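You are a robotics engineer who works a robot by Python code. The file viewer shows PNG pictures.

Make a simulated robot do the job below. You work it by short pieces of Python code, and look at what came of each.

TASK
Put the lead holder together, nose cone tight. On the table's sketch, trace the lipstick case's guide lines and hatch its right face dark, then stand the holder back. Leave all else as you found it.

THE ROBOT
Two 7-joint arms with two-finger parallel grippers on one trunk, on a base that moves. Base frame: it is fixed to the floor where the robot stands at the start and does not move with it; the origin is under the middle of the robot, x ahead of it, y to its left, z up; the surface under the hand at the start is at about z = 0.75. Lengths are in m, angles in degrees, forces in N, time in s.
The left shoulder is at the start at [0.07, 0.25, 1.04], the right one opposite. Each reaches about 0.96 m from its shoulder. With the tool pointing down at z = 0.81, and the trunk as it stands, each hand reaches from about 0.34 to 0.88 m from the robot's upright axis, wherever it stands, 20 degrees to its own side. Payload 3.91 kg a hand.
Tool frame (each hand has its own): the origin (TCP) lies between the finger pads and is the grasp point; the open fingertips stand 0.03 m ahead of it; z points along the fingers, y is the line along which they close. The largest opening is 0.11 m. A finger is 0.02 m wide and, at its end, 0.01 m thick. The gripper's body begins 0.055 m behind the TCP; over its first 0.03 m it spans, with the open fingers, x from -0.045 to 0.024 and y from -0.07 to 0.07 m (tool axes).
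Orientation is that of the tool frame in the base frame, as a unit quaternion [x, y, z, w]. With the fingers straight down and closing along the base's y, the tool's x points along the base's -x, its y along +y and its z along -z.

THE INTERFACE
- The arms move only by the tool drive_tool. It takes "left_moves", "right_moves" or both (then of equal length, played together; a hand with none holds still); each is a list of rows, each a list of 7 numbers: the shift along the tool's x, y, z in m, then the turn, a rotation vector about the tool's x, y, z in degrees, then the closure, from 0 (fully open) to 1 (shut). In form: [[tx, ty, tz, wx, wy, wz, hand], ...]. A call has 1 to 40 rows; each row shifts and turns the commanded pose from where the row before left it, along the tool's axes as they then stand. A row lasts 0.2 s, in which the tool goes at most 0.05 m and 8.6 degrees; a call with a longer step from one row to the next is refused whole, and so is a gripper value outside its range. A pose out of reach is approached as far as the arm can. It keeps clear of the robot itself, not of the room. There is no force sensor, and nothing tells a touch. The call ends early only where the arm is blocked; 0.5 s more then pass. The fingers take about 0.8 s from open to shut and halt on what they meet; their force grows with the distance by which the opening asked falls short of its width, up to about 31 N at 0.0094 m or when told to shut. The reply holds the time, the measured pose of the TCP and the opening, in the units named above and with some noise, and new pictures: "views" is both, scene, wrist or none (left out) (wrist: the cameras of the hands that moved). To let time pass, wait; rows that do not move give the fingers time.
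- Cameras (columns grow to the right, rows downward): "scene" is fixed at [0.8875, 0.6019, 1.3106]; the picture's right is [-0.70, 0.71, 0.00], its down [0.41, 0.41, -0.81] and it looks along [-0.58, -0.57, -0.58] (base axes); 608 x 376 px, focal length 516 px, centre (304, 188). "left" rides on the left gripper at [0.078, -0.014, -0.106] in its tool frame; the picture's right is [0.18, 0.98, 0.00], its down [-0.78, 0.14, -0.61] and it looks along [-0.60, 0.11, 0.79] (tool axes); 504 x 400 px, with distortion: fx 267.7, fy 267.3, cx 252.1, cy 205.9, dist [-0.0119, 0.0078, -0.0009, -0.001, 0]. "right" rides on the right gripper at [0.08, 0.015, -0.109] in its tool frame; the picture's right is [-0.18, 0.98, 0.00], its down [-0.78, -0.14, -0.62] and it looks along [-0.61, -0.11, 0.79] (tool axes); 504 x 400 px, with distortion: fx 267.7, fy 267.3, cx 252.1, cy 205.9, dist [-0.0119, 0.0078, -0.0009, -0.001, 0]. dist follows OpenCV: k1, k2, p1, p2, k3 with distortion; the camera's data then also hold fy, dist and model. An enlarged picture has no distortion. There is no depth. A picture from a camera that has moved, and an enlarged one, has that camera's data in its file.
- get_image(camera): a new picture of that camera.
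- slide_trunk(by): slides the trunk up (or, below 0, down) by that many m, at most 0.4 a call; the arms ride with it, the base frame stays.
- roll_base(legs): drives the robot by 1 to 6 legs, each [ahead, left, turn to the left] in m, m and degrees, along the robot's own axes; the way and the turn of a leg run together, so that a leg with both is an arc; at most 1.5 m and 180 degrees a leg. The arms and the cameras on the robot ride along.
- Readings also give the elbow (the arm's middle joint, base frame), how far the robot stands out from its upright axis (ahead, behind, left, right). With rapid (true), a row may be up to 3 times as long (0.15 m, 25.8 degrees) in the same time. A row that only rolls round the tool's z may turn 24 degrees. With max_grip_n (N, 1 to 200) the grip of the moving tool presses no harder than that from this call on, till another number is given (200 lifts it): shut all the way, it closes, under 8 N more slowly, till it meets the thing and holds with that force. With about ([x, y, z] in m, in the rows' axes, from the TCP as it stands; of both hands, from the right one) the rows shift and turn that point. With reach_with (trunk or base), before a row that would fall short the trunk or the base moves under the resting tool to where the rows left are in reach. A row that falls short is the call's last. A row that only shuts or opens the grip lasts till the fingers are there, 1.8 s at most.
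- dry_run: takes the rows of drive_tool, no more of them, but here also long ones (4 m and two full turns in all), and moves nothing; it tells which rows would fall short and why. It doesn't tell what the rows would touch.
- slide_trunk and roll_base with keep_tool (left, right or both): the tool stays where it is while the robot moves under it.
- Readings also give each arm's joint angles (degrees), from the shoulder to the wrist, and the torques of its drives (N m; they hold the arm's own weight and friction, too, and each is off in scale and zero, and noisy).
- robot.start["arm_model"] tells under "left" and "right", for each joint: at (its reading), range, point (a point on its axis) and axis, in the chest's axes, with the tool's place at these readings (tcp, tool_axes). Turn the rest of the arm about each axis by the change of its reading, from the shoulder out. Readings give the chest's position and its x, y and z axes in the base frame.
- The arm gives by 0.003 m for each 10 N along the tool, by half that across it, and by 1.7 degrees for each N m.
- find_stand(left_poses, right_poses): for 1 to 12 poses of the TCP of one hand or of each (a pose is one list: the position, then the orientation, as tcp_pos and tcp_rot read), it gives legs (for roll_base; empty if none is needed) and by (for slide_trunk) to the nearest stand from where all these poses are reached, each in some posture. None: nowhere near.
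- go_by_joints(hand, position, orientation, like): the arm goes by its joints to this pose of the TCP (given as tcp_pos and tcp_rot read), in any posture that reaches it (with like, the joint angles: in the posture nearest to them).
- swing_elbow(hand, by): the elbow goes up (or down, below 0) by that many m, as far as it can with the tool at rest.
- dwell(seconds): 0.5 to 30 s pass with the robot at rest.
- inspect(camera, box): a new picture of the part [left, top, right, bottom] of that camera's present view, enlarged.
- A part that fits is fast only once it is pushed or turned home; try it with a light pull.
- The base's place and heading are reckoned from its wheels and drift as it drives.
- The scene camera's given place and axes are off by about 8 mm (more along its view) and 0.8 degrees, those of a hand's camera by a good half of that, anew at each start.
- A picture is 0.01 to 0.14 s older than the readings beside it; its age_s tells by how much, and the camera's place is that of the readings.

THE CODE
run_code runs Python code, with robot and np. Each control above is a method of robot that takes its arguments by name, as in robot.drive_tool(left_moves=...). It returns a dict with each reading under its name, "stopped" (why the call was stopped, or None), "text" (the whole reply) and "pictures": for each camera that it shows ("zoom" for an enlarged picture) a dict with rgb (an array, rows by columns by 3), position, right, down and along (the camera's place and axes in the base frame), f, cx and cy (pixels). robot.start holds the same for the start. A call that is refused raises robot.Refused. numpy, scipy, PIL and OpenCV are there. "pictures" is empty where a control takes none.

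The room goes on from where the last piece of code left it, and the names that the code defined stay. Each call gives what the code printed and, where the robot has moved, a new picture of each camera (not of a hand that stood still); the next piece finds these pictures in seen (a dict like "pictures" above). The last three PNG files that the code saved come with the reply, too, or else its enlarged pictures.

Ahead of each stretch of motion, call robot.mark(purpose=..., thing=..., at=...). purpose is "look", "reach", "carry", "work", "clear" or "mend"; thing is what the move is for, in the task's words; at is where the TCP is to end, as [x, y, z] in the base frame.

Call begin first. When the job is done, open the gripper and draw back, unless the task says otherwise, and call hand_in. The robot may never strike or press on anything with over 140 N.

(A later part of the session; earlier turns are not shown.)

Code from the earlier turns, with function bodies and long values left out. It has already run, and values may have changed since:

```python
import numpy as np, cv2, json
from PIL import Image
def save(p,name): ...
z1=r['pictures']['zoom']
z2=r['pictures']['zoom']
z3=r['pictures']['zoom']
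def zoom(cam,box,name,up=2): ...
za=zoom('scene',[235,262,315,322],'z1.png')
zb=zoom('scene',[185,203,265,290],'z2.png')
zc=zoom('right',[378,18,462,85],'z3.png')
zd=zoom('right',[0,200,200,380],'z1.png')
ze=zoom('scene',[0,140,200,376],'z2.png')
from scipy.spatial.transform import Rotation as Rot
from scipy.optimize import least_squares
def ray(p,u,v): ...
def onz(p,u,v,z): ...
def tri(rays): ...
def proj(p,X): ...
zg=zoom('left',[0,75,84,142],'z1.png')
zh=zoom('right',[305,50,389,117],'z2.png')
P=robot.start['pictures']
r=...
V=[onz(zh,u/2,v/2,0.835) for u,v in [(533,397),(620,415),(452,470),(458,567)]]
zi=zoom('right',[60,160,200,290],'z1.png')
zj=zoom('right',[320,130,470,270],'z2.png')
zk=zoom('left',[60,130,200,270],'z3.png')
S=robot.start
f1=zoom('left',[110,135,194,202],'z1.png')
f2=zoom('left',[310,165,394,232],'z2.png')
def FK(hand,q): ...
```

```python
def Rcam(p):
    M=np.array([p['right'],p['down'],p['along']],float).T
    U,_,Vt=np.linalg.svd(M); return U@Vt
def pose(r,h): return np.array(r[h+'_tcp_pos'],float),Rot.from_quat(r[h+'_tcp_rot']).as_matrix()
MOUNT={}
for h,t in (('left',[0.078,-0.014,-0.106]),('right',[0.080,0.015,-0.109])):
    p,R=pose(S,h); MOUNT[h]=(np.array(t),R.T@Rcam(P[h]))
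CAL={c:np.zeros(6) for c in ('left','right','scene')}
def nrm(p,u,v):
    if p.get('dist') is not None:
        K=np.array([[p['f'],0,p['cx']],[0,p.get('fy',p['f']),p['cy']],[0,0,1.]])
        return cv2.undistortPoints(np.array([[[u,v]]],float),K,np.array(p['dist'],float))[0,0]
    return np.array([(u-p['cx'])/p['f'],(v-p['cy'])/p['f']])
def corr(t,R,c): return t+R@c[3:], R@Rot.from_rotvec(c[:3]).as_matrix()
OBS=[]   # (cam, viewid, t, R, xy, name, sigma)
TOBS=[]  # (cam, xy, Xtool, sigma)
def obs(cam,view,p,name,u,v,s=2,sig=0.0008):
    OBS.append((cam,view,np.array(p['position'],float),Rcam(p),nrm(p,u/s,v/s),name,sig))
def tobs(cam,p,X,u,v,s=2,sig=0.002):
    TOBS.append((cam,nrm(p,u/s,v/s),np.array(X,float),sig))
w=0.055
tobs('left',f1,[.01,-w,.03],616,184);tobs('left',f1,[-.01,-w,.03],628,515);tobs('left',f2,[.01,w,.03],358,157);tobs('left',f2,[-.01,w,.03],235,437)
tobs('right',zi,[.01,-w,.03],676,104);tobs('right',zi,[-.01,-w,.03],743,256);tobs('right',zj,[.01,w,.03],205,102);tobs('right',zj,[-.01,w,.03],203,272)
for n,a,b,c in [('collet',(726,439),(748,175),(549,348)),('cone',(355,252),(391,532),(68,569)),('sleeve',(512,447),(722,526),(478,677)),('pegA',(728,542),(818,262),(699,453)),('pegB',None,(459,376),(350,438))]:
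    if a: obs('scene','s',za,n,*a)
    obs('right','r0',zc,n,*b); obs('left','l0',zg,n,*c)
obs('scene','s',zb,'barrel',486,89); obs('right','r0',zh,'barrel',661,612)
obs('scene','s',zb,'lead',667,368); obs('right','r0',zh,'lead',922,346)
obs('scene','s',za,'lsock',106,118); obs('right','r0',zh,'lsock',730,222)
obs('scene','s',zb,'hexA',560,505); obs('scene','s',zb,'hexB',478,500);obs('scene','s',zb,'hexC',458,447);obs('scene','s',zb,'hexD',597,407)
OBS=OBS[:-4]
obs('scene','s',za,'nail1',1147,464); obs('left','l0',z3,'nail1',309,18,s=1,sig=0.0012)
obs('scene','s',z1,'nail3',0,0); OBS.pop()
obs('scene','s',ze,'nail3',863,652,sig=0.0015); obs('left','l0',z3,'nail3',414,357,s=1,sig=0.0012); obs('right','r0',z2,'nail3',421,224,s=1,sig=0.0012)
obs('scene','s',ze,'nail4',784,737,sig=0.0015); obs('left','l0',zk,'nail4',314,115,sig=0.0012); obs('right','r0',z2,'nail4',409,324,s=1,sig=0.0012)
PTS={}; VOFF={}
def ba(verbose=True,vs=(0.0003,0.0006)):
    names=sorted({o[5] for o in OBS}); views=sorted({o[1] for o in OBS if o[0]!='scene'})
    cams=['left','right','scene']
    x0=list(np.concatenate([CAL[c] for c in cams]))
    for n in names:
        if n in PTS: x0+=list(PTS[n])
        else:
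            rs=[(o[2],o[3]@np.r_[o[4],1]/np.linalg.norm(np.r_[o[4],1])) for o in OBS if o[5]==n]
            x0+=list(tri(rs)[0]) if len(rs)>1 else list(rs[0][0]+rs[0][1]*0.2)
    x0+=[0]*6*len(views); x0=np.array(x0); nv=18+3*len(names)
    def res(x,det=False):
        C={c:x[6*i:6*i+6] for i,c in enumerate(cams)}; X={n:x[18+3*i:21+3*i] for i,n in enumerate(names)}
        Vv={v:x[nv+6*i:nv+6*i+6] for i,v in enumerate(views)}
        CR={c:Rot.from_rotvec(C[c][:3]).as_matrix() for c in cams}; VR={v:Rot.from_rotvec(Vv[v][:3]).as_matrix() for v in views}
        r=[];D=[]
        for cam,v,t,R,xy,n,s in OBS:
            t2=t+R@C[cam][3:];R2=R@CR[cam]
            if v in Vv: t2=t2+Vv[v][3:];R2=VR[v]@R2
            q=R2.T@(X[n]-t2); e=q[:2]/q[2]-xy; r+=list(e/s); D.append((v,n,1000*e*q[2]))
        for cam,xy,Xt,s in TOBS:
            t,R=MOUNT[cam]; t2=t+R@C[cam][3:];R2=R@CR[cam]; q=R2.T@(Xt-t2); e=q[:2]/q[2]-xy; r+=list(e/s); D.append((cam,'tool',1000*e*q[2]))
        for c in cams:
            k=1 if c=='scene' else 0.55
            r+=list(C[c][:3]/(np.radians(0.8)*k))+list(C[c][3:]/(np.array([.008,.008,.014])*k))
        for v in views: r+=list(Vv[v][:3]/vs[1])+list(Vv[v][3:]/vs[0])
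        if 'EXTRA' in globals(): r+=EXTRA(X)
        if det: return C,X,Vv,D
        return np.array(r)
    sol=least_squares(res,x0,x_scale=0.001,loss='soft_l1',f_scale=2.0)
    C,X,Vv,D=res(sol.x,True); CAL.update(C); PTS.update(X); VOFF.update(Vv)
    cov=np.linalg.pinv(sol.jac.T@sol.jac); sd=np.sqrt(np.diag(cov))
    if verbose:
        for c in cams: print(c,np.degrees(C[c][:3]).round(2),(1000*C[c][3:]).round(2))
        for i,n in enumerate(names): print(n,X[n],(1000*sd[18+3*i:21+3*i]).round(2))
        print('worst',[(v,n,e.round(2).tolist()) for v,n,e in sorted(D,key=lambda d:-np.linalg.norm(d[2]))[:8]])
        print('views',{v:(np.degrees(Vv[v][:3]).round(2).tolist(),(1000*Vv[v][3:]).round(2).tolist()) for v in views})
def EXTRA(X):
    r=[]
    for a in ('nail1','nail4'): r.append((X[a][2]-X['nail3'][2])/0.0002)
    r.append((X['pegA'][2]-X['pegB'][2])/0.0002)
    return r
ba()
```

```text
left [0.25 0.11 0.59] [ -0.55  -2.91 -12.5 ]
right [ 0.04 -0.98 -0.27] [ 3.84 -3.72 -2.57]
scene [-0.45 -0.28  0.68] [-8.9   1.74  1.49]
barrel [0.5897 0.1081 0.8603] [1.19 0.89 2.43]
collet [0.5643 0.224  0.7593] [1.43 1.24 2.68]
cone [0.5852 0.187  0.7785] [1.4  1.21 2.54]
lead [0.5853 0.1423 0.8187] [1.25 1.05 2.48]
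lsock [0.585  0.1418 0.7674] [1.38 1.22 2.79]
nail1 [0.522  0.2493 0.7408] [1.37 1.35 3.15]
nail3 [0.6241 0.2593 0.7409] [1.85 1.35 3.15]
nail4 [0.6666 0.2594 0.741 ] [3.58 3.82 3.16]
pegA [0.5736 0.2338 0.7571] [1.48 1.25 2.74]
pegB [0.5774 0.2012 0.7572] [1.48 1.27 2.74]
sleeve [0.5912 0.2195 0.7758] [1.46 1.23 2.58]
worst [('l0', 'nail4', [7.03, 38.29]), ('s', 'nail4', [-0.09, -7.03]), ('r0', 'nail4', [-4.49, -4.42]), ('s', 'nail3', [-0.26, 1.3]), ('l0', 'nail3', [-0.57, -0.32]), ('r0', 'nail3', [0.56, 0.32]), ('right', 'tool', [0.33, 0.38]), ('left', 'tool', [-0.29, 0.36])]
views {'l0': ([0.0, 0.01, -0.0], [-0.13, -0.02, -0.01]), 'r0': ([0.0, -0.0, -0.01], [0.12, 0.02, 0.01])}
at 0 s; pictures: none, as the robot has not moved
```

```python
OBS[:]=[o for o in OBS if not(o[1]=='l0' and o[5]=='nail4')]
obs('left','l0',zk,'nail4',379,294,sig=0.0012)
ba()
def Rtool(z,x):
    z=np.array(z,float);z/=np.linalg.norm(z);x=np.array(x,float);x-=z*(x@z);x/=np.linalg.norm(x)
    return np.array([x,np.cross(z,x),z]).T
def az(a,el=0): a=np.radians(a);e=np.radians(el);return np.array([np.cos(a)*np.cos(e),np.sin(a)*np.cos(e),np.sin(e)])
def Rdown(a): return Rtool([0,0,-1],az(a))   # a: azimuth of the tool x (camera side)
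LO={h:np.array(S['arm_model'][h]['range'])[:,0] for h in('left','right')};HI={h:np.array(S['arm_model'][h]['range'])[:,1] for h in('left','right')}
def IK(h,p,R,q0,chest=np.array([0.003,0.0016,1.04]),wq=0.0005):
    q0=np.clip(np.array(q0,float),LO[h]+.01,HI[h]-.01)
    def f(q):
        a,b,_,_=FK(h,q); return np.r_[(a+chest-p)*10,Rot.from_matrix(b@R.T).as_rotvec()*3,(q-q0)*wq*0.1]
    s=least_squares(f,q0,bounds=(LO[h],HI[h])); a,b,pts,_=FK(h,s.x)
    return s.x.round(0),round(np.linalg.norm(a+chest-p),4),round(np.degrees(np.linalg.norm(Rot.from_matrix(b@R.T).as_rotvec())),1),(pts[3]+chest).round(3)
B=PTS['barrel']
for a in (7,67,37):
  for up in (1,-1):
    for q0 in (S['right_joint angles'],[30,30,-30,100,0,-30,0],[30,30,-30,100,90,-60,-90]):
        print(a,up,IK('right',np.r_[B[:2],0.815],Rtool(az(a),[0,0,up]),q0))
for a in (180,235,270,137,90): print('L',a,IK('left',np.r_[B[:2],0.89],Rdown(a),S['left_joint angles']),IK('left',np.r_[0.57,0.22,0.785],Rdown(a),S['left_joint angles']))
```

```text
left [0.21 0.   0.49] [ -0.17  -3.03 -12.34]
right [-0.18  0.22 -0.16] [ 0.06 -4.21 -3.16]
scene [-0.2  -0.46  0.25] [-4.75  1.19 -2.54]
barrel [0.5886 0.1096 0.8635] [1.01 0.74 1.91]
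collet [0.5628 0.2267 0.7642] [1.25 0.96 2.05]
cone [0.5838 0.1898 0.7826] [1.23 0.92 1.99]
lead [0.5842 0.1443 0.8225] [1.08 0.84 1.93]
lsock [0.5841 0.1445 0.7719] [1.22 0.93 2.16]
nail1 [0.5209 0.252  0.7466] [1.21 1.07 2.32]
nail3 [0.6217 0.2623 0.7466] [1.54 1.03 2.32]
nail4 [0.6704 0.2696 0.7465] [1.75 1.08 2.33]
pegA [0.5719 0.2365 0.7621] [1.28 0.96 2.09]
pegB [0.576  0.2039 0.7621] [1.29 0.98 2.1 ]
sleeve [0.5895 0.2223 0.7805] [1.25 0.93 1.96]
worst [('left', 'tool', [-0.24, 0.45]), ('right', 'tool', [0.3, 0.33]), ('right', 'tool', [-0.27, -0.29]), ('left', 'tool', [0.14, -0.32]), ('s', 'nail4', [-0.19, -0.21]), ('right', 'tool', [-0.2, -0.1]), ('left', 'tool', [-0.0, 0.22]), ('left', 'tool', [0.06, -0.2])]
views {'l0': ([0.0, 0.0, -0.0], [-0.03, -0.01, -0.03]), 'r0': ([0.0, -0.0, -0.0], [0.03, 0.01, 0.03])}
7 1 (array([ -2., -23., -25., 107., -18., -22., 172.]), np.float64(0.0336), np.float64(11.5), array([ 0.075, -0.085,  0.675]))
7 1 (array([ 50.,   8., -84., 101., -38., -82., -96.]), np.float64(0.0), np.float64(0.0), array([ 0.378, -0.282,  0.787]))
7 1 (array([ 52.,   8., -86., 101., -37., -83., -95.]), np.float64(0.0), np.float64(0.0), array([ 0.385, -0.283,  0.797]))
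7 -1 (array([  83.,    1., -119.,  101.,   -9.,  -97.,  117.]), np.float64(0.0), np.float64(0.0), array([ 0.465, -0.236,  0.985]))
7 -1 (array([ 11., -13., -43., 101., -60., -45.,  49.]), np.float64(0.0), np.float64(0.0), array([ 0.158, -0.149,  0.663]))
7 -1 (array([   4.,  -20.,  -36.,  101.,  118.,   35., -139.]), np.float64(0.0), np.float64(0.0), array([ 0.114, -0.1  ,  0.671]))
67 1 (array([ 16.,  -7., -21.,  99.,  65., -51., 126.]), np.float64(0.0), np.float64(0.0), array([ 0.201, -0.194,  0.666]))
67 1 (array([ 56.,  26., -81.,  99., -59.,  -4., -62.]), np.float64(0.0), np.float64(0.0), array([ 0.376, -0.408,  0.838]))
67 1 (array([  51.,   25.,  -75.,   99.,   29.,   -2., -154.]), np.float64(0.0), np.float64(0.0), array([ 0.361, -0.403,  0.812]))
67 -1 (array([ 51.,  25., -74.,  99.,  34.,  -3.,  21.]), np.float64(0.0), np.float64(0.0), array([ 0.36 , -0.402,  0.811]))
67 -1 (array([ 51.,  25., -75.,  99.,  31.,  -2.,  25.]), np.float64(0.0), np.float64(0.0), array([ 0.361, -0.402,  0.812]))
67 -1 (array([ 20.,   0., -29.,  99.,  69., -43., -50.]), np.float64(0.0), np.float64(0.0), array([ 0.223, -0.243,  0.671]))
37 1 (array([  2., -23., -20., 106.,  24., -34., 138.]), np.float64(0.0), np.float64(0.0), array([ 0.103, -0.087,  0.676]))
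37 1 (array([ 56.,  21., -87., 106., -33., -48., -90.]), np.float64(0.0), np.float64(0.0), array([ 0.386, -0.372,  0.827]))
37 1 (array([  25.,    9.,  -52.,  106.,  -18.,  -31., -139.]), np.float64(0.0), np.float64(0.0), array([ 0.25 , -0.297,  0.686]))
37 -1 (array([ 66.,  20., -98., 106., -33., -53., 101.]), np.float64(0.0), np.float64(0.0), array([ 0.417, -0.369,  0.881]))
37 -1 (array([ 15.,  -1., -39., 106.,  -2., -29.,  11.]), np.float64(0.0), np.float64(0.0), array([ 0.188, -0.23 ,  0.658]))
37 -1 (array([  2., -23., -20., 106.,  24., -34., -42.]), np.float64(0.0), np.float64(0.0), array([ 0.103, -0.087,  0.676]))
L 180 (array([  72.,   26.,  -59.,   97.,   75., -114.,   64.]), np.float64(0.0), np.float64(0.0), array([0.422, 0.408, 0.936])) (array([  59.,   41.,  -58.,  104.,   70., -105.,   54.]), np.float64(0.0), np.float64(0.0), array([0.343, 0.5  , 0.889]))
L 235 (array([  70.,   25.,  -57.,   97.,   74., -115.,  119.]), np.float64(0.0), np.float64(0.0), array([0.421, 0.403, 0.929])) (array([  54.,   39.,  -52.,  104.,   66., -108.,  107.]), np.float64(0.0), np.float64(0.0), array([0.339, 0.488, 0.865]))
L 270 (array([  70.,   25.,  -57.,   97.,   74., -115.,  154.]), np.float64(0.0), np.float64(0.0), array([0.421, 0.403, 0.929])) (array([  51.,   36.,  -46.,  104.,   62., -112.,  140.]), np.float64(0.0), np.float64(0.0), array([0.335, 0.474, 0.842]))
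L 137 (array([  73.,   27.,  -62.,   97.,   77., -112.,   22.]), np.float64(0.0), np.float64(0.0), array([0.422, 0.413, 0.947])) (array([  61.,   42.,  -62.,  104.,   71., -102.,   12.]), np.float64(0.0), np.float64(0.0), array([0.345, 0.505, 0.902]))
L 90 (array([  75.,   27.,  -64.,   97.,   79., -110.,  -25.]), np.float64(0.0), np.float64(0.0), array([0.423, 0.417, 0.957])) (array([  64.,   43.,  -65.,  104.,   73., -100.,  -35.]), np.float64(0.0), np.float64(0.0), array([0.346, 0.509, 0.914]))
at 0 s; pictures: none, as the robot has not moved
```

```python
CMD={h:list(pose(S,h))+[0.0] for h in('left','right')}
LAST=dict(S); LOG=[]
def clo(w): return float(np.clip(1-w/0.11,0,1))
def slerp(R0,R1,s): return R0@Rot.from_rotvec(s*Rot.from_matrix(R0.T@R1).as_rotvec()).as_matrix()
def ease(n,a=0.25):
    t=(np.arange(n)+.5)/n; v=np.minimum(1,np.minimum(t,1-t)/a); v=np.sin(v*np.pi/2); return np.cumsum(v)/v.sum()
def path(h,wps,v=0.035,wv=7.0,n=None,rnd=0.02,start=None,a=0.25):
    """wps: list of (p,R,closure); returns list of poses, corners rounded"""
    W=[start or CMD[h]]+[list(w) for w in wps]
    Ps=[np.array(W[0][0],float)];Rs=[W[0][1]];Cs=[W[0][2]];T=[0]
    for A,Bb in zip(W[:-1],W[1:]):
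        d=np.linalg.norm(np.array(Bb[0])-A[0]); ang=np.degrees(np.linalg.norm(Rot.from_matrix(A[1].T@Bb[1]).as_rotvec()))
        vv=Bb[3] if len(Bb)>3 else v
        dur=max(d/vv,ang/wv,0.05); m=max(2,int(dur*20))
        for k in range(1,m+1):
            s=k/m; Ps.append(np.array(A[0])*(1-s)+np.array(Bb[0])*s); Rs.append(slerp(A[1],Bb[1],s)); Cs.append(A[2]*(1-s)+Bb[2]*s); T.append(T[-1]+dur/m)
    Ps=np.array(Ps);T=np.array(T)
    if len(W)>2 and rnd>0:
        k=12; pad=np.vstack([2*Ps[0]-Ps[k:0:-1],Ps,2*Ps[-1]-Ps[-2:-k-2:-1]]) if len(Ps)>k+1 else None
        if pad is not None:
            ker=np.hanning(2*k+1);ker/=ker.sum(); Ps=np.array([np.convolve(pad[:,i],ker,'valid') for i in range(3)]).T
    if n is None: n=max(2,int(np.ceil(T[-1]/(1-0.73*a))))
    out=[]
    for s in ease(n,a):
        t=s*T[-1]; i=min(np.searchsorted(T,t-1e-9),len(T)-1); i=max(i,1); f=(t-T[i-1])/(T[i]-T[i-1])
        out.append([Ps[i-1]*(1-f)+Ps[i]*f,slerp(Rs[i-1],Rs[i],f),Cs[i-1]*(1-f)+Cs[i]*f])
    return out
def rows(h,poses,start=None):
    p,R,_=start or CMD[h]; out=[]
    for q,Q,c in poses:
        out.append([float(x) for x in list(R.T@(q-p))+list(np.degrees(Rot.from_matrix(R.T@Q).as_rotvec()))+[min(1,max(0,c))]]); p,R=q,Q
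    return out
def report(r,hs):
    for h in hs:
        p,R=pose(r,h)
        print(h,'p',p,'err mm',(1000*(p-CMD[h][0])).round(1),'deg',np.degrees(Rot.from_matrix(R@CMD[h][1].T).as_rotvec()).round(2),'w',r[h+'_gripper_width'],'\n   q',r[h+'_joint angles'],'tau',r[h+'_joint torques'],'elb',r[h+'_elbow'])
    print('t',r['time_s'],'stopped',r['stopped'],'chest',r['chest position'])
def run(left=None,right=None,dry=False,quiet=False,**kw):
    global LAST
    d={k:list(v) for k,v in (('left',left),('right',right)) if v is not None}
    n=max(len(v) for v in d.values())
    for v in d.values(): v+= [v[-1]]*(n-len(v))
    if dry:
        r=robot.dry_run(**{h+'_moves':rows(h,v[:40]) for h,v in d.items()}); print(n,'rows;',r['text']); return r
    for i in range(0,n,40):
        r=robot.drive_tool(**{h+'_moves':rows(h,v[i:i+40]) for h,v in d.items()},**kw)
        for h,v in d.items(): CMD[h]=list(v[min(i+40,n)-1])
        LAST=r; LOG.append(({k:x for k,x in r.items() if k!='pictures'},{h:list(CMD[h]) for h in CMD}))
        if r['stopped']: print('STOPPED',r['text']); break
    if not quiet: report(r,d.keys())
    return r
def hold(h,c,n=1): return [[CMD[h][0],CMD[h][1],c]]*n
RR=Rtool(az(7),[0,0,1])
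pR=np.r_[PTS['barrel'][:2],0.86]-0.08*az(7)
q0=np.array(S['right_joint angles']); q1=IK('right',pR,RR,[60,8,-90,105,-30,-85,-90])[0]; print(q1)
wp=[]
for s in np.linspace(0,1,9)[1:]:
    a_,b_,_,_=FK('right',q0*(1-s)+q1*s); 
    pp=CMD['right'][0]*(1-s)+pR*s+np.array([-0.025,0,0.02])*np.sin(np.pi*s)
    wp.append((pp,b_ if s<1 else RR,clo(0.11-0.07*min(1,s*1.5))))
    print((a_+[0.003,0,1.04]).round(3),pp.round(3),b_[:,2].round(2),b_[:,0].round(2))
pathR=path('right',wp,wv=7.8,a=0.15)
pL=np.r_[PTS['sleeve'][:2],0.845]
pathL=path('left',[(pL,Rdown(235),clo(0.036))],n=len(pathR))
print(np.abs(np.array(rows('right',pathR))).max(0), max(np.linalg.norm(x[3:6]) for x in rows('right',pathR)))
run(pathL,pathR,dry=True)
```

```text
[ 58.   8. -93. 115. -33. -99. -97.]
[0.597 0.007 0.966] [0.562 0.019 1.001] [ 0.19 -0.09 -0.98] [-0.93 -0.34 -0.15]
[0.612 0.01  0.925] [0.545 0.031 0.988] [ 0.38 -0.16 -0.91] [-0.72 -0.67 -0.18]
[0.62  0.017 0.894] [0.53  0.042 0.973] [ 0.55 -0.2  -0.81] [-0.43 -0.9  -0.07]
[0.619 0.027 0.872] [0.52  0.054 0.956] [ 0.71 -0.19 -0.68] [-0.12 -0.98  0.15]
[0.608 0.042 0.858] [0.513 0.065 0.935] [ 0.84 -0.15 -0.52] [ 0.12 -0.89  0.45]
[0.586 0.06  0.853] [0.509 0.077 0.912] [ 0.93 -0.07 -0.35] [ 0.22 -0.65  0.73]
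[0.554 0.079 0.854] [0.509 0.088 0.887] [ 0.98  0.02 -0.18] [ 0.17 -0.33  0.93]
[0.511 0.095 0.862] [0.509 0.1   0.86 ] [0.99 0.12 0.  ] [-0.  0.  1.]
[0.0091 0.007  0.0028 3.529  3.1798 6.6781 0.6364] 7.549149882415965
29 rows; every row is in reach
at 0 s; pictures: scene
```

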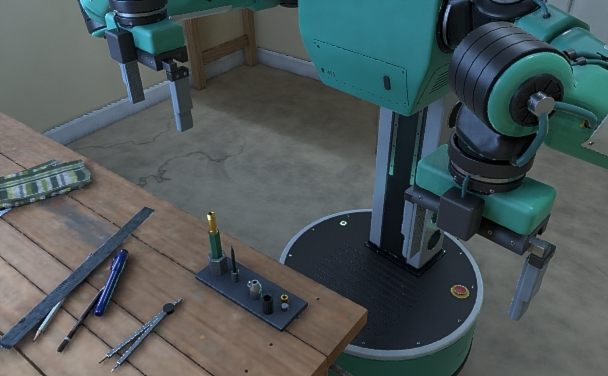

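```python
def cal(cam,p):
    t,R=corr(np.array(p['position'],float),Rcam(p),CAL[cam]); q=dict(p); q.update(position=t,right=R[:,0],down=R[:,1],along=R[:,2]); return q
def overlay(p,cam,polys,name,up=2,col=(255,0,0)):
    q=cal(cam,p) if cam else p
    im=cv2.resize(np.asarray(p['rgb']).astype(np.uint8),None,fx=up,fy=up,interpolation=cv2.INTER_CUBIC)
    for pl in polys:
        pts=np.array([proj(q,X) for X in pl])*up-0.5
        if len(pl)==1: cv2.drawMarker(im,tuple(np.round(pts[0]).astype(int).tolist()),col,cv2.MARKER_CROSS,12,1)
        else: cv2.polylines(im,[np.round(pts*16).astype(np.int32)],False,col,1,cv2.LINE_AA,4)
    Image.fromarray(im).save(name)
def boxl(p,R,lo,hi):
    c=[p+R@np.array([x,y,z]) for x in(lo[0],hi[0]) for y in (lo[1],hi[1]) for z in (lo[2],hi[2])]
    return [[c[i],c[j]] for i in range(8) for j in range(i+1,8) if bin(i^j).count('1')==1]
g1=robot.inspect(camera='scene',box=[380,90,600,330])['pictures']['zoom']
g2=robot.inspect(camera='scene',box=[70,0,230,140])['pictures']['zoom']
for g,h,nm in((g1,'left','z1.png'),(g2,'right','z2.png')):
    p,R,_=CMD[h]
    overlay(g,'scene',boxl(p,R,[-.045,-.07,-.085],[.024,.07,-.055])+boxl(p,R,[-.01,.055,-.055],[.01,.065,.03])+boxl(p,R,[-.01,-.065,-.055],[.01,-.055,.03])+[[p+R@MOUNT[h][0]]],nm)
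```

```text
at 0 s; pictures: z1.png, z2.png
```

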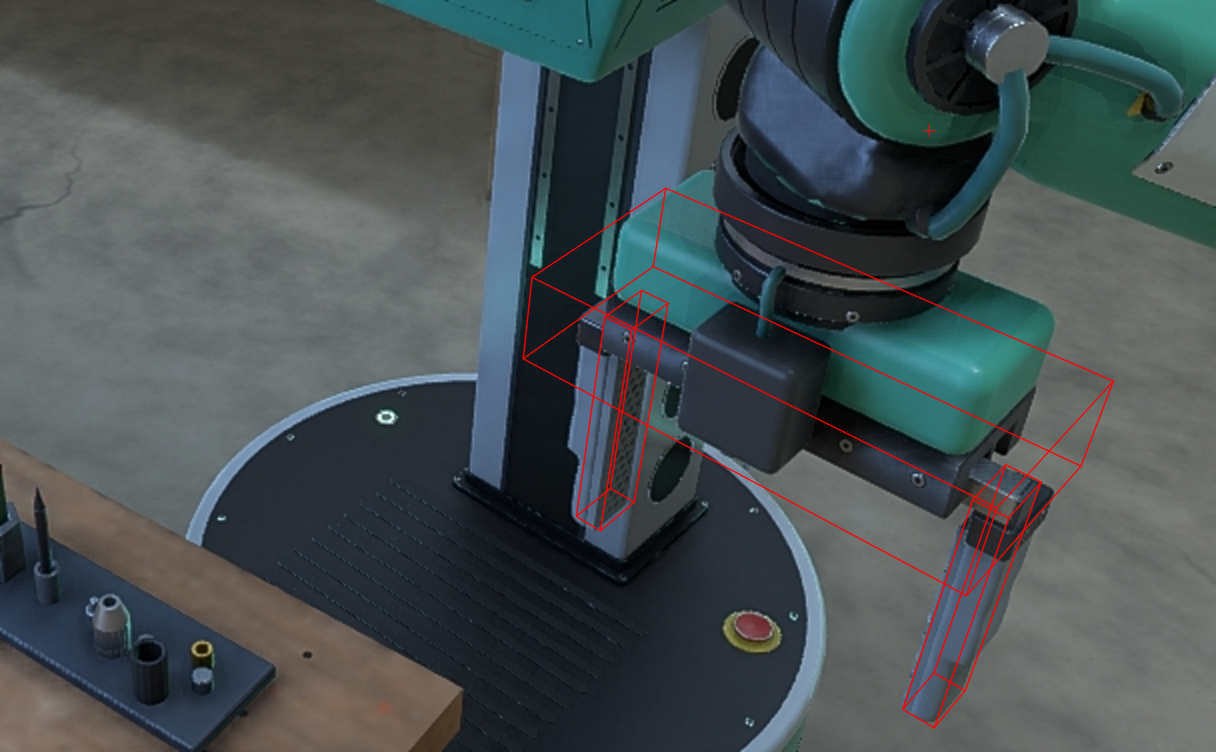

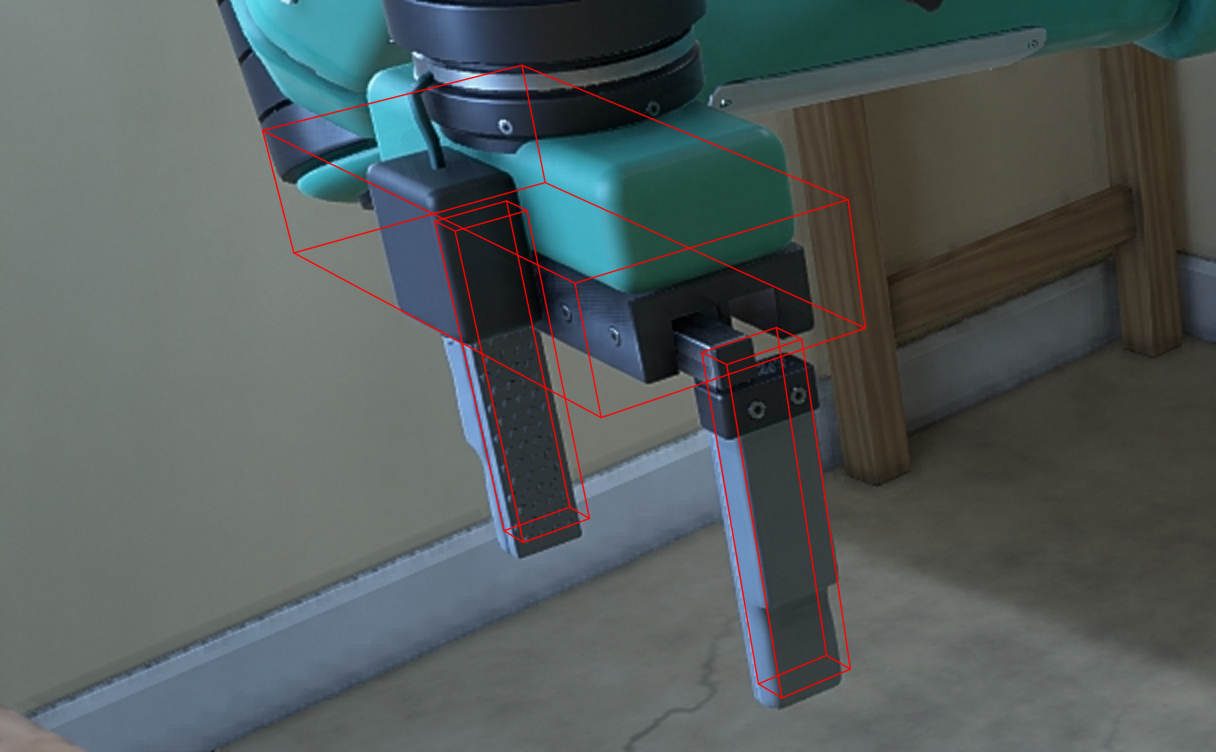

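```python
robot.mark(purpose='reach',thing='grip sleeve of the lead holder',at=[float(pL[0]),float(pL[1]),0.797])
r=run(pathL,pathR,views='both')
for h in('left','right'):
    p,R=pose(r,h); c=r['pictures'][h]; print(h,R.T@(c['position']-p),np.degrees(Rot.from_matrix((R.T@Rcam(c))@MOUNT[h][1].T).as_rotvec()), CMD[h][1].T@(c['position']-CMD[h][0]),c['age_s'])
```

```text
left p [0.5887 0.223  0.843 ] err mm [-0.8  0.7 -2. ] deg [-0.05  0.1   0.18] w 0.037 
   q [73.4, 42.9, -68.1, 101.8, 80.0, -102.5, 110.6] tau [23.3, 1.48, 10.18, 2.37, 0.23, -0.07, 0.04] elb [0.3653, 0.5079, 0.9632]
right p [0.5079 0.0996 0.8608] err mm [-1.3 -0.2  0.8] deg [ 0.    0.   -0.19] w 0.04 
   q [109.6, -16.9, -133.9, 115.6, 21.2, -107.4, -34.1] tau [18.01, 3.76, 5.75, -3.11, -0.31, -0.61, -0.17] elb [0.4303, -0.1201, 1.1554]
t 7.0 stopped None chest [0.003, 0.0016, 1.0412]
left [ 0.0786 -0.0143 -0.1072] [-0.1573 -0.0064  0.2881] [ 0.0783 -0.0135 -0.1053] 0.045
right [ 0.0793  0.0155 -0.1105] [ 0.1409 -0.1647 -0.0532] [ 0.0801  0.0152 -0.1119] 0.027
at 7 s; pictures: scene, right, left
```

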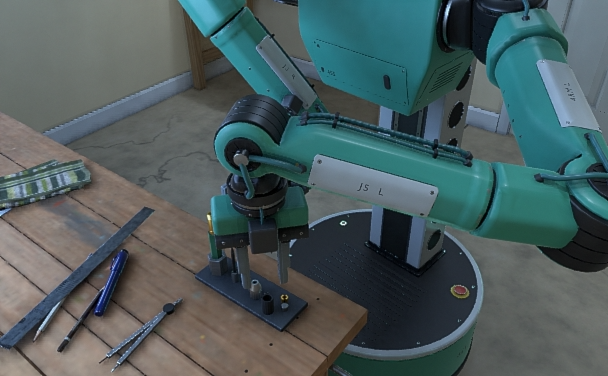

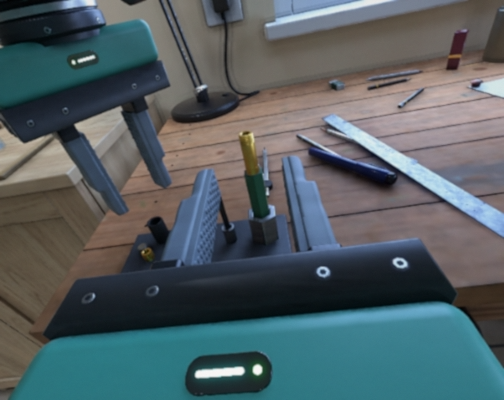

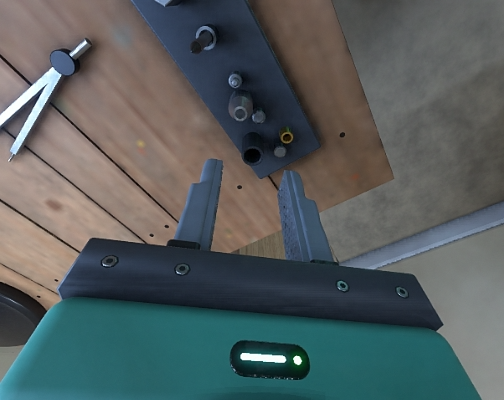

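```python
def zat(cam,X,size=84,full=None):
    p=cal(cam,full or robot.get_image(camera=cam)['pictures'][cam]); u,v=proj(p,X); H,W=p['rgb'].shape[:2]
    if cam=='scene' and size==84: size=101
    w=size;h=size*H/W
    u=np.clip(u,w/2,W-w/2);v=np.clip(v,h/2,H-h/2)
    return robot.inspect(camera=cam,box=[float(u-w/2),float(v-h/2),float(u+w/2),float(v+h/2)])['pictures']['zoom']
def circ(C,r,n=72,R=np.eye(3)):
    a=np.linspace(0,2*np.pi,n+1); return np.array(C)+r*(np.outer(np.cos(a),R[:,0])+np.outer(np.sin(a),R[:,1]))
def projN(p,X):
    q=np.array(X)-p['position']; z=q@p['along']
    return np.c_[p['cx']+p['f']*(q@p['right'])/z,p['cy']+p['f']*(q@p['down'])/z]
def show(p,name,up=2,gain=1.0):
    im=np.clip(np.asarray(p['rgb']).astype(float)*gain,0,255).astype(np.uint8)
    Image.fromarray(cv2.resize(im,None,fx=up,fy=up,interpolation=cv2.INTER_CUBIC)).save(name)
l1a=robot.inspect(camera='left',box=[218,102,302,169])['pictures']['zoom']; show(l1a,'z1.png',gain=1.5)
l1b=robot.inspect(camera='left',box=[170,10,270,90])['pictures']['zoom']; show(l1b,'z2.png',gain=1.5)
l1c=robot.inspect(camera='left',box=[195,125,355,215])['pictures']['zoom']; show(l1c,'z3.png')
```

```text
at 7 s; pictures: z1.png, z2.png, z3.png
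```

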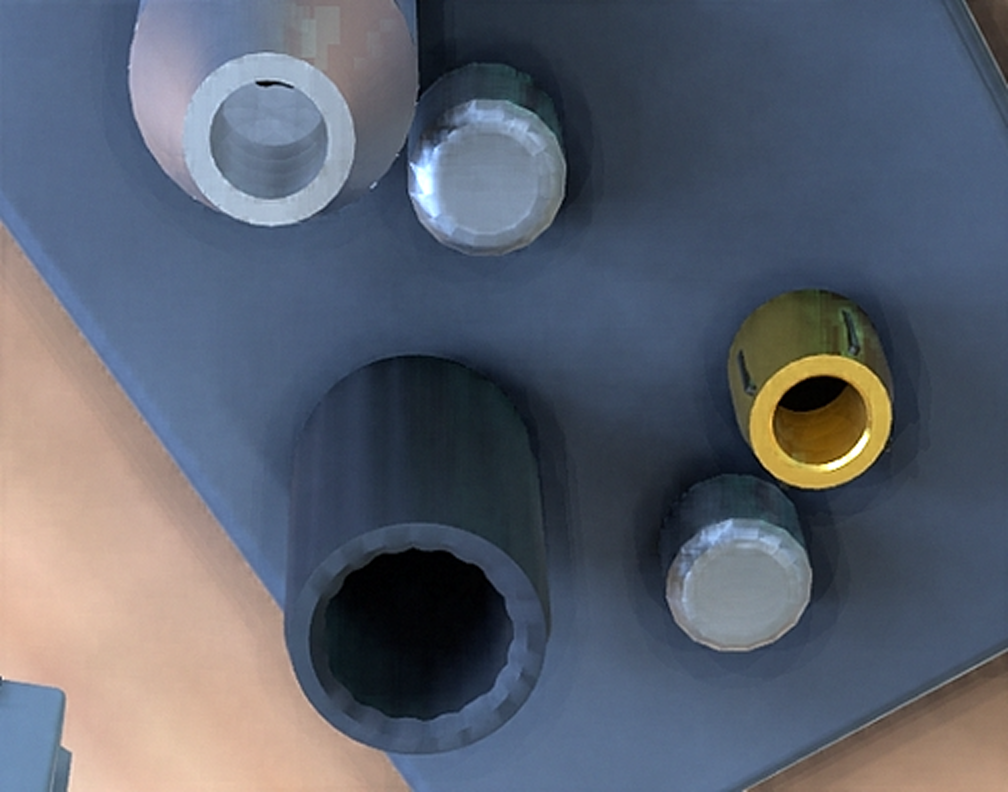

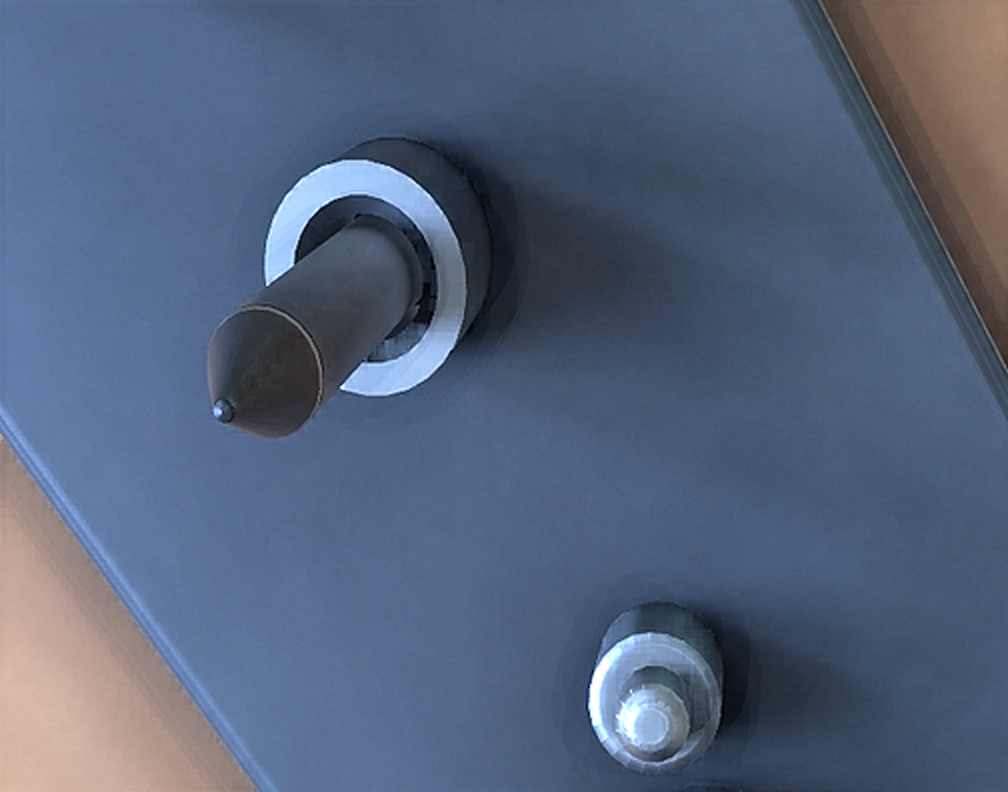

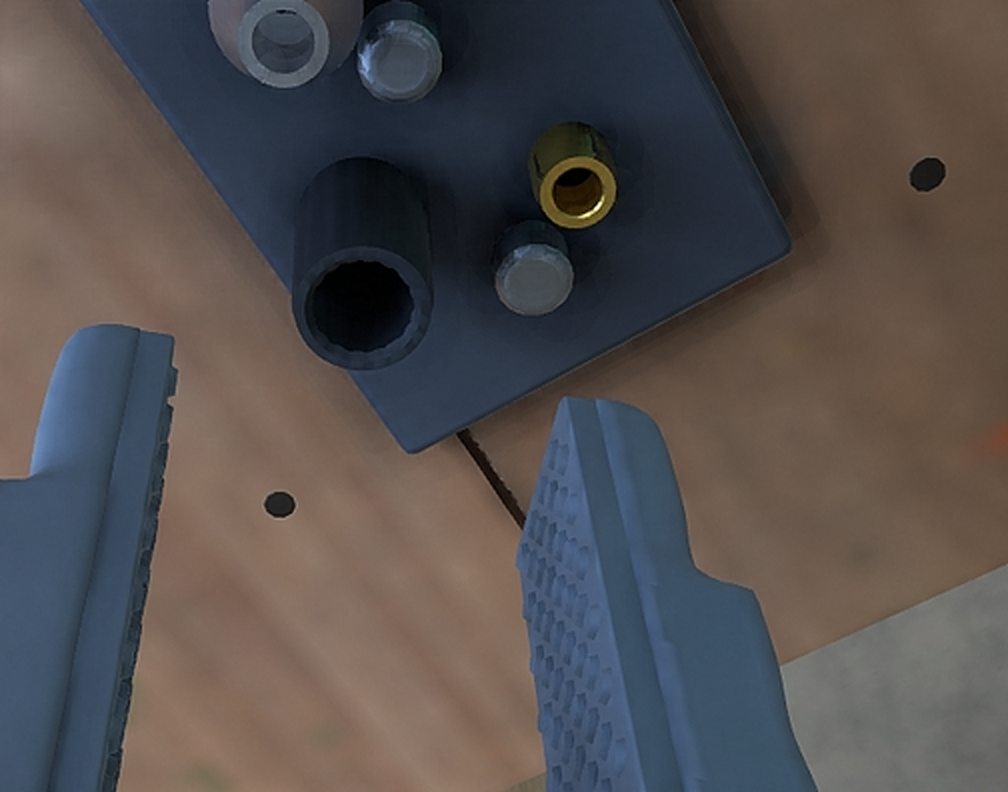

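```python
r1a=robot.inspect(camera='right',box=[195,120,305,207])['pictures']['zoom']; show(r1a,'z1.png')
r1b=robot.inspect(camera='right',box=[195,185,305,272])['pictures']['zoom']; show(r1b,'z2.png',gain=1.4)
r1c=robot.inspect(camera='right',box=[364,10,504,121])['pictures']['zoom']; show(r1c,'z3.png')
```

```text
at 7 s; pictures: z1.png, z2.png, z3.png
```

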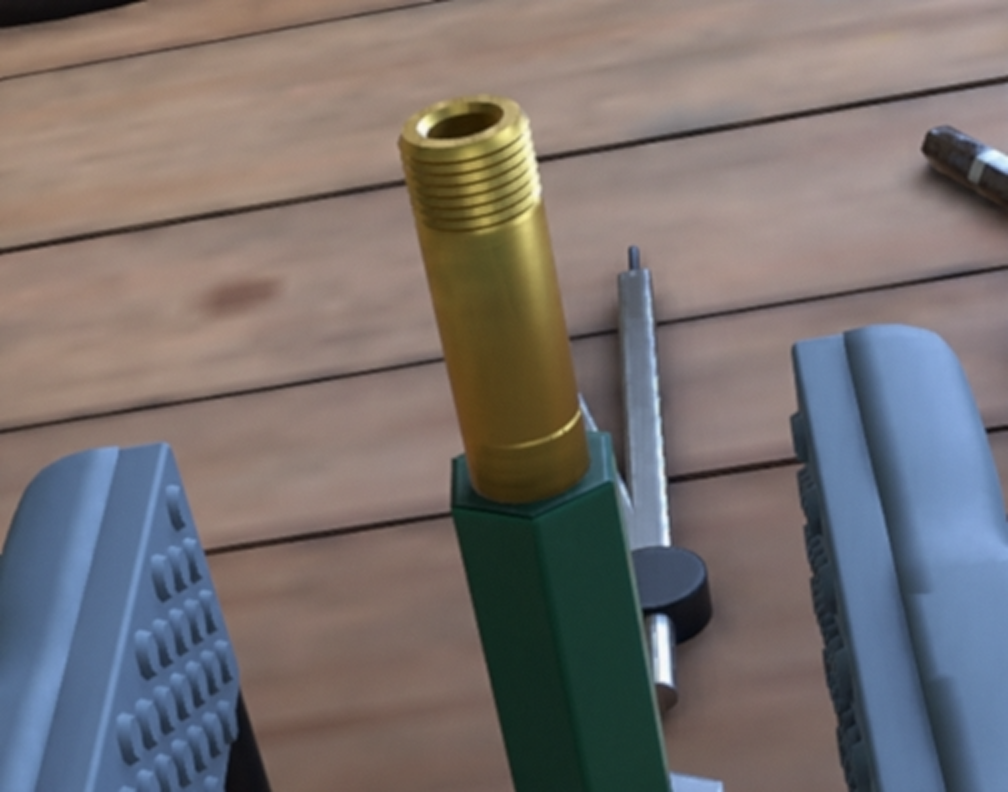

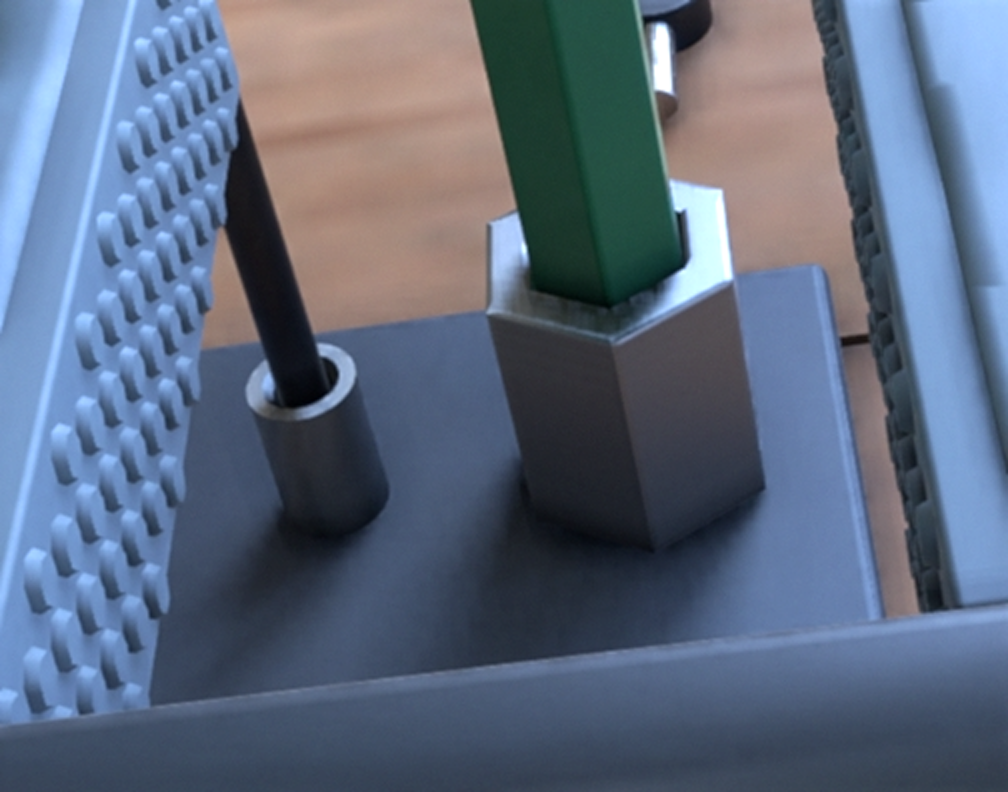

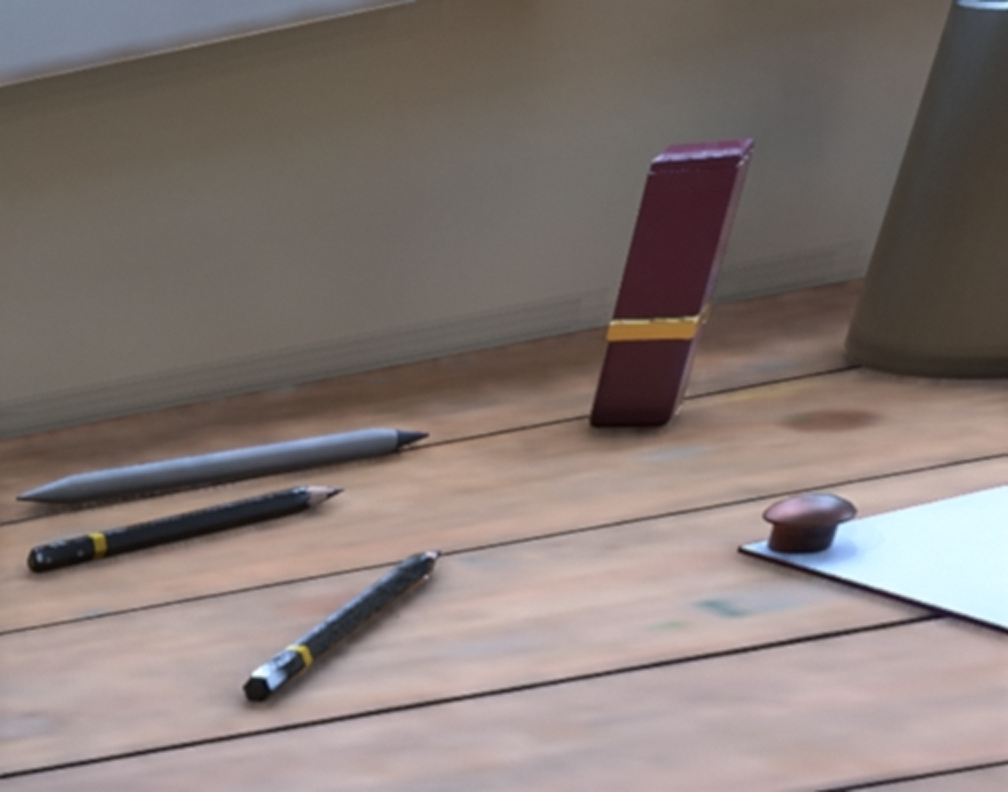

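```python
for n,a in dict(cone=(269,139),pegB=(489,183),pegA=(739,589),collet=(820,421),sleeve=(416,638)).items(): obs('left','l1',l1a,n,*a)
for n,a in dict(lsock=(366,277),lead=(222,410),pin=(648,727)).items(): obs('left','l1',l1b,n,*a)
obs('right','r0',zc,'pin',172,495); obs('scene','s',za,'pin',296,243)
obs('left','l1',l1c,'nail1',927,174); obs('left','l1',l1c,'nail3',280,505)
obs('right','r1',r1a,'barrel',465,121); obs('right','r1',r1b,'lsock',302,380)
for n,a,b,c in [('h187',(613,343),(390,212),(597,407)),('h127',(487,316),(528,248),(622,460)),('h247',(734,283),(272,332),None),('h307',(722,187),(290,478),(458,447))]:
    obs('right','r1',r1b,n,*a,sig=0.0015); obs('right','r0',zh,n,*b,sig=0.0015)
    if c: obs('scene','s',zb,n,*c,sig=0.0015)
for n,a,b in [('g187',(533,517),(533,397)),('g127',(452,507),(620,415)),('g247',(615,481),(452,470)),('g307',(609,432),(458,567))]:
    obs('right','r1',r1a,n,*a,sig=0.0015); obs('right','r0',zh,n,*b,sig=0.0015)
w=0.018
tobs('left',l1c,[.01,-w,.03],174,335);tobs('left',l1c,[.01,w,.03],564,396);tobs('left',l1c,[-.01,w,.03],516,560)
w=0.02
tobs('right',r1a,[.01,-w,.03],168,441);tobs('right',r1a,[.01,w,.03],792,343);tobs('right',r1a,[-.01,-w,.03],241,690)
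PAD=np.zeros(3); VPOSE={}
def ba(verbose=True,vs=(0.0008,0.0025),only=None):
    global PAD
    names=sorted({o[5] for o in OBS}); views=sorted({o[1] for o in OBS if o[0]!='scene'})
    cams=['left','right','scene']
    x0=list(np.concatenate([CAL[c] for c in cams]))
    for n in names:
        if n in PTS: x0+=list(PTS[n])
        else:
            rs=[(o[2],o[3]@np.r_[o[4],1]/np.linalg.norm(np.r_[o[4],1])) for o in OBS if o[5]==n]
            x0+=list(tri(rs)[0]) if len(rs)>1 else list(rs[0][0]+rs[0][1]*0.2)
    for v in views: x0+=list(VOFF.get(v,np.zeros(6)))
    x0=np.array(x0+list(PAD)); nv=18+3*len(names)
    def res(x,det=False):
        C={c:x[6*i:6*i+6] for i,c in enumerate(cams)}; X={n:x[18+3*i:21+3*i] for i,n in enumerate(names)}
        Vv={v:x[nv+6*i:nv+6*i+6] for i,v in enumerate(views)}; pad=x[-3:]
        CR={c:cv2.Rodrigues(C[c][:3])[0] for c in cams}; VR={v:cv2.Rodrigues(Vv[v][:3])[0] for v in views}
        r=[];D=[]
        for cam,v,t,R,xy,n,s in OBS:
            t2=t+R@C[cam][3:];R2=R@CR[cam]
            if v in Vv: t2=t2+Vv[v][3:];R2=VR[v]@R2
            q=R2.T@(X[n]-t2); e=q[:2]/q[2]-xy; r+=list(e/s)
            if det: D.append((v,n,1000*e*q[2])); VPOSE[v]=(t2,R2)
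        for cam,xy,Xt,s in TOBS:
            Xt=Xt+np.sign(Xt)*pad
            t,R=MOUNT[cam]; t2=t+R@C[cam][3:];R2=R@CR[cam]; q=R2.T@(Xt-t2); e=q[:2]/q[2]-xy; r+=list(e/s)
            if det: D.append((cam,'tool',1000*e*q[2]))
        for c in cams:
            k=1 if c=='scene' else 0.55
            r+=list(C[c][:3]/(np.radians(0.8)*k))+list(C[c][3:]/(np.array([.008,.008,.014])*k))
        for v in views: r+=list(Vv[v][:3]/vs[1])+list(Vv[v][3:]/vs[0])
        r+=list(pad/np.array([0.001,0.001,0.0005]))+EXTRA(X)
        if det: return C,X,Vv,D
        return np.array(r)
    sol=least_squares(res,x0,x_scale=0.001,loss='soft_l1',f_scale=2.0)
    C,X,Vv,D=res(sol.x,True); CAL.update(C); PTS.update(X); VOFF.update(Vv); PAD=sol.x[-3:]
    cov=np.linalg.pinv(sol.jac.T@sol.jac); sd=np.sqrt(np.diag(cov))
    if verbose:
        for i,c in enumerate(cams): print(c,np.degrees(C[c][:3]).round(2),(1000*C[c][3:]).round(2),'sd',np.degrees(sd[6*i:6*i+3]).round(2),(1000*sd[6*i+3:6*i+6]).round(2))
        print('pad',PAD*1000)
        for i,n in enumerate(names):
            if only is None or n in only: print(n,X[n],(1000*sd[18+3*i:21+3*i]).round(2))
        print('worst',[(v,n,e.round(2).tolist()) for v,n,e in sorted(D,key=lambda d:-np.linalg.norm(d[2]))[:8]])
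        print('views',{v:(np.degrees(Vv[v][:3]).round(2).tolist(),(1000*Vv[v][3:]).round(2).tolist()) for v in views})
def EXTRA(X):
    r=[]
    for a in ('nail1','nail4'): r.append((X[a][2]-X['nail3'][2])/0.0002)
    r.append((X['pegA'][2]-X['pegB'][2])/0.0002)
    return r
def toolpose(cam,t2,R2):
    t,R=corr(*MOUNT[cam],CAL[cam]); Rt=R2@R.T; return t2-Rt@t,Rt
ba()
for v,h in(('l1','left'),('r1','right')):
    p,R=toolpose(h,*VPOSE[v]); print(v,p,(p-CMD[h][0])*1000,np.degrees(Rot.from_matrix(R@CMD[h][1].T).as_rotvec()),'sleeve',R.T@(PTS['sleeve']-p),'barrel',R.T@(PTS['barrel']-p))
```

```text
left [0.17 0.1  0.4 ] [ -0.47  -2.91 -15.86] sd [0.22 0.17 0.13] [0.58 0.73 0.89]
right [-0.13  0.21 -0.14] [ 0.09 -3.71 -6.74] sd [0.21 0.17 0.14] [0.54 0.72 0.9 ]
scene [ 0.05 -0.4   0.22] [-3.88  1.04 -2.02] sd [0.42 0.35 0.28] [4.66 5.32 3.73]
pad [ 0.0862  1.1975 -0.0778]
barrel [0.5865 0.1103 0.8669] [0.81 0.59 1.  ]
collet [0.5606 0.2272 0.7682] [0.79 0.71 1.19]
cone [0.5817 0.1904 0.7864] [0.8  0.66 1.18]
g127 [0.5812 0.1173 0.8329] [0.93 0.67 1.18]
g187 [0.5784 0.1096 0.8329] [0.92 0.66 1.17]
g247 [0.5832 0.1027 0.8329] [0.94 0.66 1.18]
g307 [0.5917 0.1038 0.833 ] [0.96 0.66 1.19]
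h127 [0.5777 0.122  0.7875] [0.92 0.7  1.32]
h187 [0.5721 0.1085 0.7879] [0.92 0.69 1.33]
h247 [0.5812 0.0973 0.7871] [1.02 0.7  1.44]
h307 [0.5952 0.099  0.7882] [0.98 0.69 1.35]
lead [0.582  0.1451 0.826 ] [0.78 0.6  1.13]
lsock [0.5817 0.145  0.7761] [0.82 0.65 1.23]
nail1 [0.5188 0.2524 0.7506] [0.81 0.78 1.23]
nail3 [0.6193 0.2628 0.7506] [0.91 0.78 1.24]
nail4 [0.668  0.2701 0.7506] [1.05 0.83 1.25]
pegA [0.5698 0.2371 0.7661] [0.81 0.73 1.2 ]
pegB [0.5739 0.2046 0.7661] [0.81 0.69 1.21]
pin [0.5781 0.1749 0.7738] [0.81 0.67 1.27]
sleeve [0.5874 0.2227 0.7843] [0.81 0.69 1.15]
worst [('left', 'tool', [-0.16, 0.63]), ('s', 'h307', [-0.35, -0.41]), ('right', 'tool', [-0.19, -0.43]), ('right', 'tool', [-0.27, -0.38]), ('left', 'tool', [-0.15, -0.43]), ('left', 'tool', [0.41, -0.1]), ('s', 'h127', [-0.18, 0.36]), ('right', 'tool', [0.26, 0.29])]
views {'l0': ([0.01, 0.01, -0.03], [-0.17, -0.02, -0.01]), 'l1': ([0.01, -0.01, 0.05], [0.21, 0.16, 0.33]), 'r0': ([0.05, -0.02, -0.01], [-0.14, 0.27, -0.06]), 'r1': ([-0.04, 0.02, -0.04], [0.07, -0.39, -0.24])}
l1 [0.5888 0.2226 0.8446] [-0.7161  0.2951 -0.4313] [ 0.0538  0.2201 -0.0574] sleeve [0.0006 0.001  0.0603] barrel [ 0.0932 -0.0625 -0.0225]
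r1 [0.5062 0.0985 0.8595] [-2.9923 -1.2822 -0.5367] [-0.1111  0.182  -0.0935] sleeve [-0.0747 -0.1136  0.0958] barrel [ 0.0077 -0.0021  0.0811]
at 7 s; pictures: none, as the robot has not moved
```

```python
def vp(p,v):
    t,R=VPOSE[v]; q=dict(p); q.update(position=t,right=R[:,0],down=R[:,1],along=R[:,2]); return q
def dia(p,v,n,a,b,dz=0):
    q=vp(p,v); z=PTS[n][2]+dz; return 1000*np.linalg.norm(onz(q,a[0]/2,a[1]/2,z)-onz(q,b[0]/2,b[1]/2,z))
print('sleeve OD',dia(l1a,'l1','sleeve',(287,635),(549,635)),'ID',dia(l1a,'l1','sleeve',(313,633),(513,633)))
print('collet top',dia(l1a,'l1','collet',(749,421),(892,421)),'ID',dia(l1a,'l1','collet',(773,421),(868,421)),'OD',dia(l1a,'l1','collet',(729,375),(893,375),-.006))
print('cone top',dia(l1a,'l1','cone',(184,139),(355,139)),'ID',dia(l1a,'l1','cone',(210,139),(328,139)),'OD',dia(l1a,'l1','cone',(129,70),(418,70),-.012))
print('peg',dia(l1a,'l1','pegA',(667,585),(812,585)))
print('lead',dia(l1b,'l1','lead',(207,370),(324,370),-.01))
print('tube OD',dia(r1a,'r1','barrel',(399,140),(531,116)),'bore chamfer',dia(r1a,'r1','barrel',(416,130),(514,112)),'bore',dia(r1a,'r1','barrel',(427,133),(503,117)))
def onaxis(q,u,v,xy):
    o,d=ray(q,u/2,v/2); t=((np.array(xy)-o[:2])@d[:2])/(d[:2]@d[:2]); return (o+t*d)[2]
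q=vp(r1b,'r1'); print('plate z',onaxis(q,655,548,PTS['h187'][:2]))
q=vp(za,'s')
def front(q,n,r): 
    d=q['position'][:2]-PTS[n][:2]; return PTS[n][:2]+r*d/np.linalg.norm(d)
print('sleeve foot',onaxis(q,522,663,front(q,'sleeve',.0075)),'cone foot',onaxis(q,362,478,front(q,'cone',.008)),'cone shoulder',onaxis(q,362,371,front(q,'cone',.008)),'pegA foot',onaxis(q,728,622,front(q,'pegA',.0048)))
q=vp(r1a,'r1'); print('thread end',onaxis(q,480,230,front(q,'barrel',.0055)),'bead',onaxis(q,525,446,front(q,'barrel',.0055)),'tube foot',onaxis(q,530,501,front(q,'barrel',.0055)))
q=vp(zb,'s'); print('lead shoulder',onaxis(q,675,434,front(q,'lead',.0028)))
```

```text
sleeve OD 16.26244683513026 ID 12.40831268652542
collet top 9.283621026991382 ID 6.167440328385635 OD 10.874167806438718
cone top 9.466584062955768 ID 6.532474847505414 OD 16.871969706073763
peg 9.84192450707463
lead 5.580046753173037
tube OD 11.12130345273405 bore chamfer 8.303989467455152 bore 6.44225792182818
plate z 0.7584294898400781
sleeve foot 0.7582404315062082 cone foot 0.7588504091645745 cone shoulder 0.7759659743276056 pegA foot 0.758848345863987
thread end 0.8596484240528967 bead 0.8386426775988113 tube foot 0.8329982387256974
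lead shoulder 0.8142480242133551
at 7 s; pictures: none, as the robot has not moved
```

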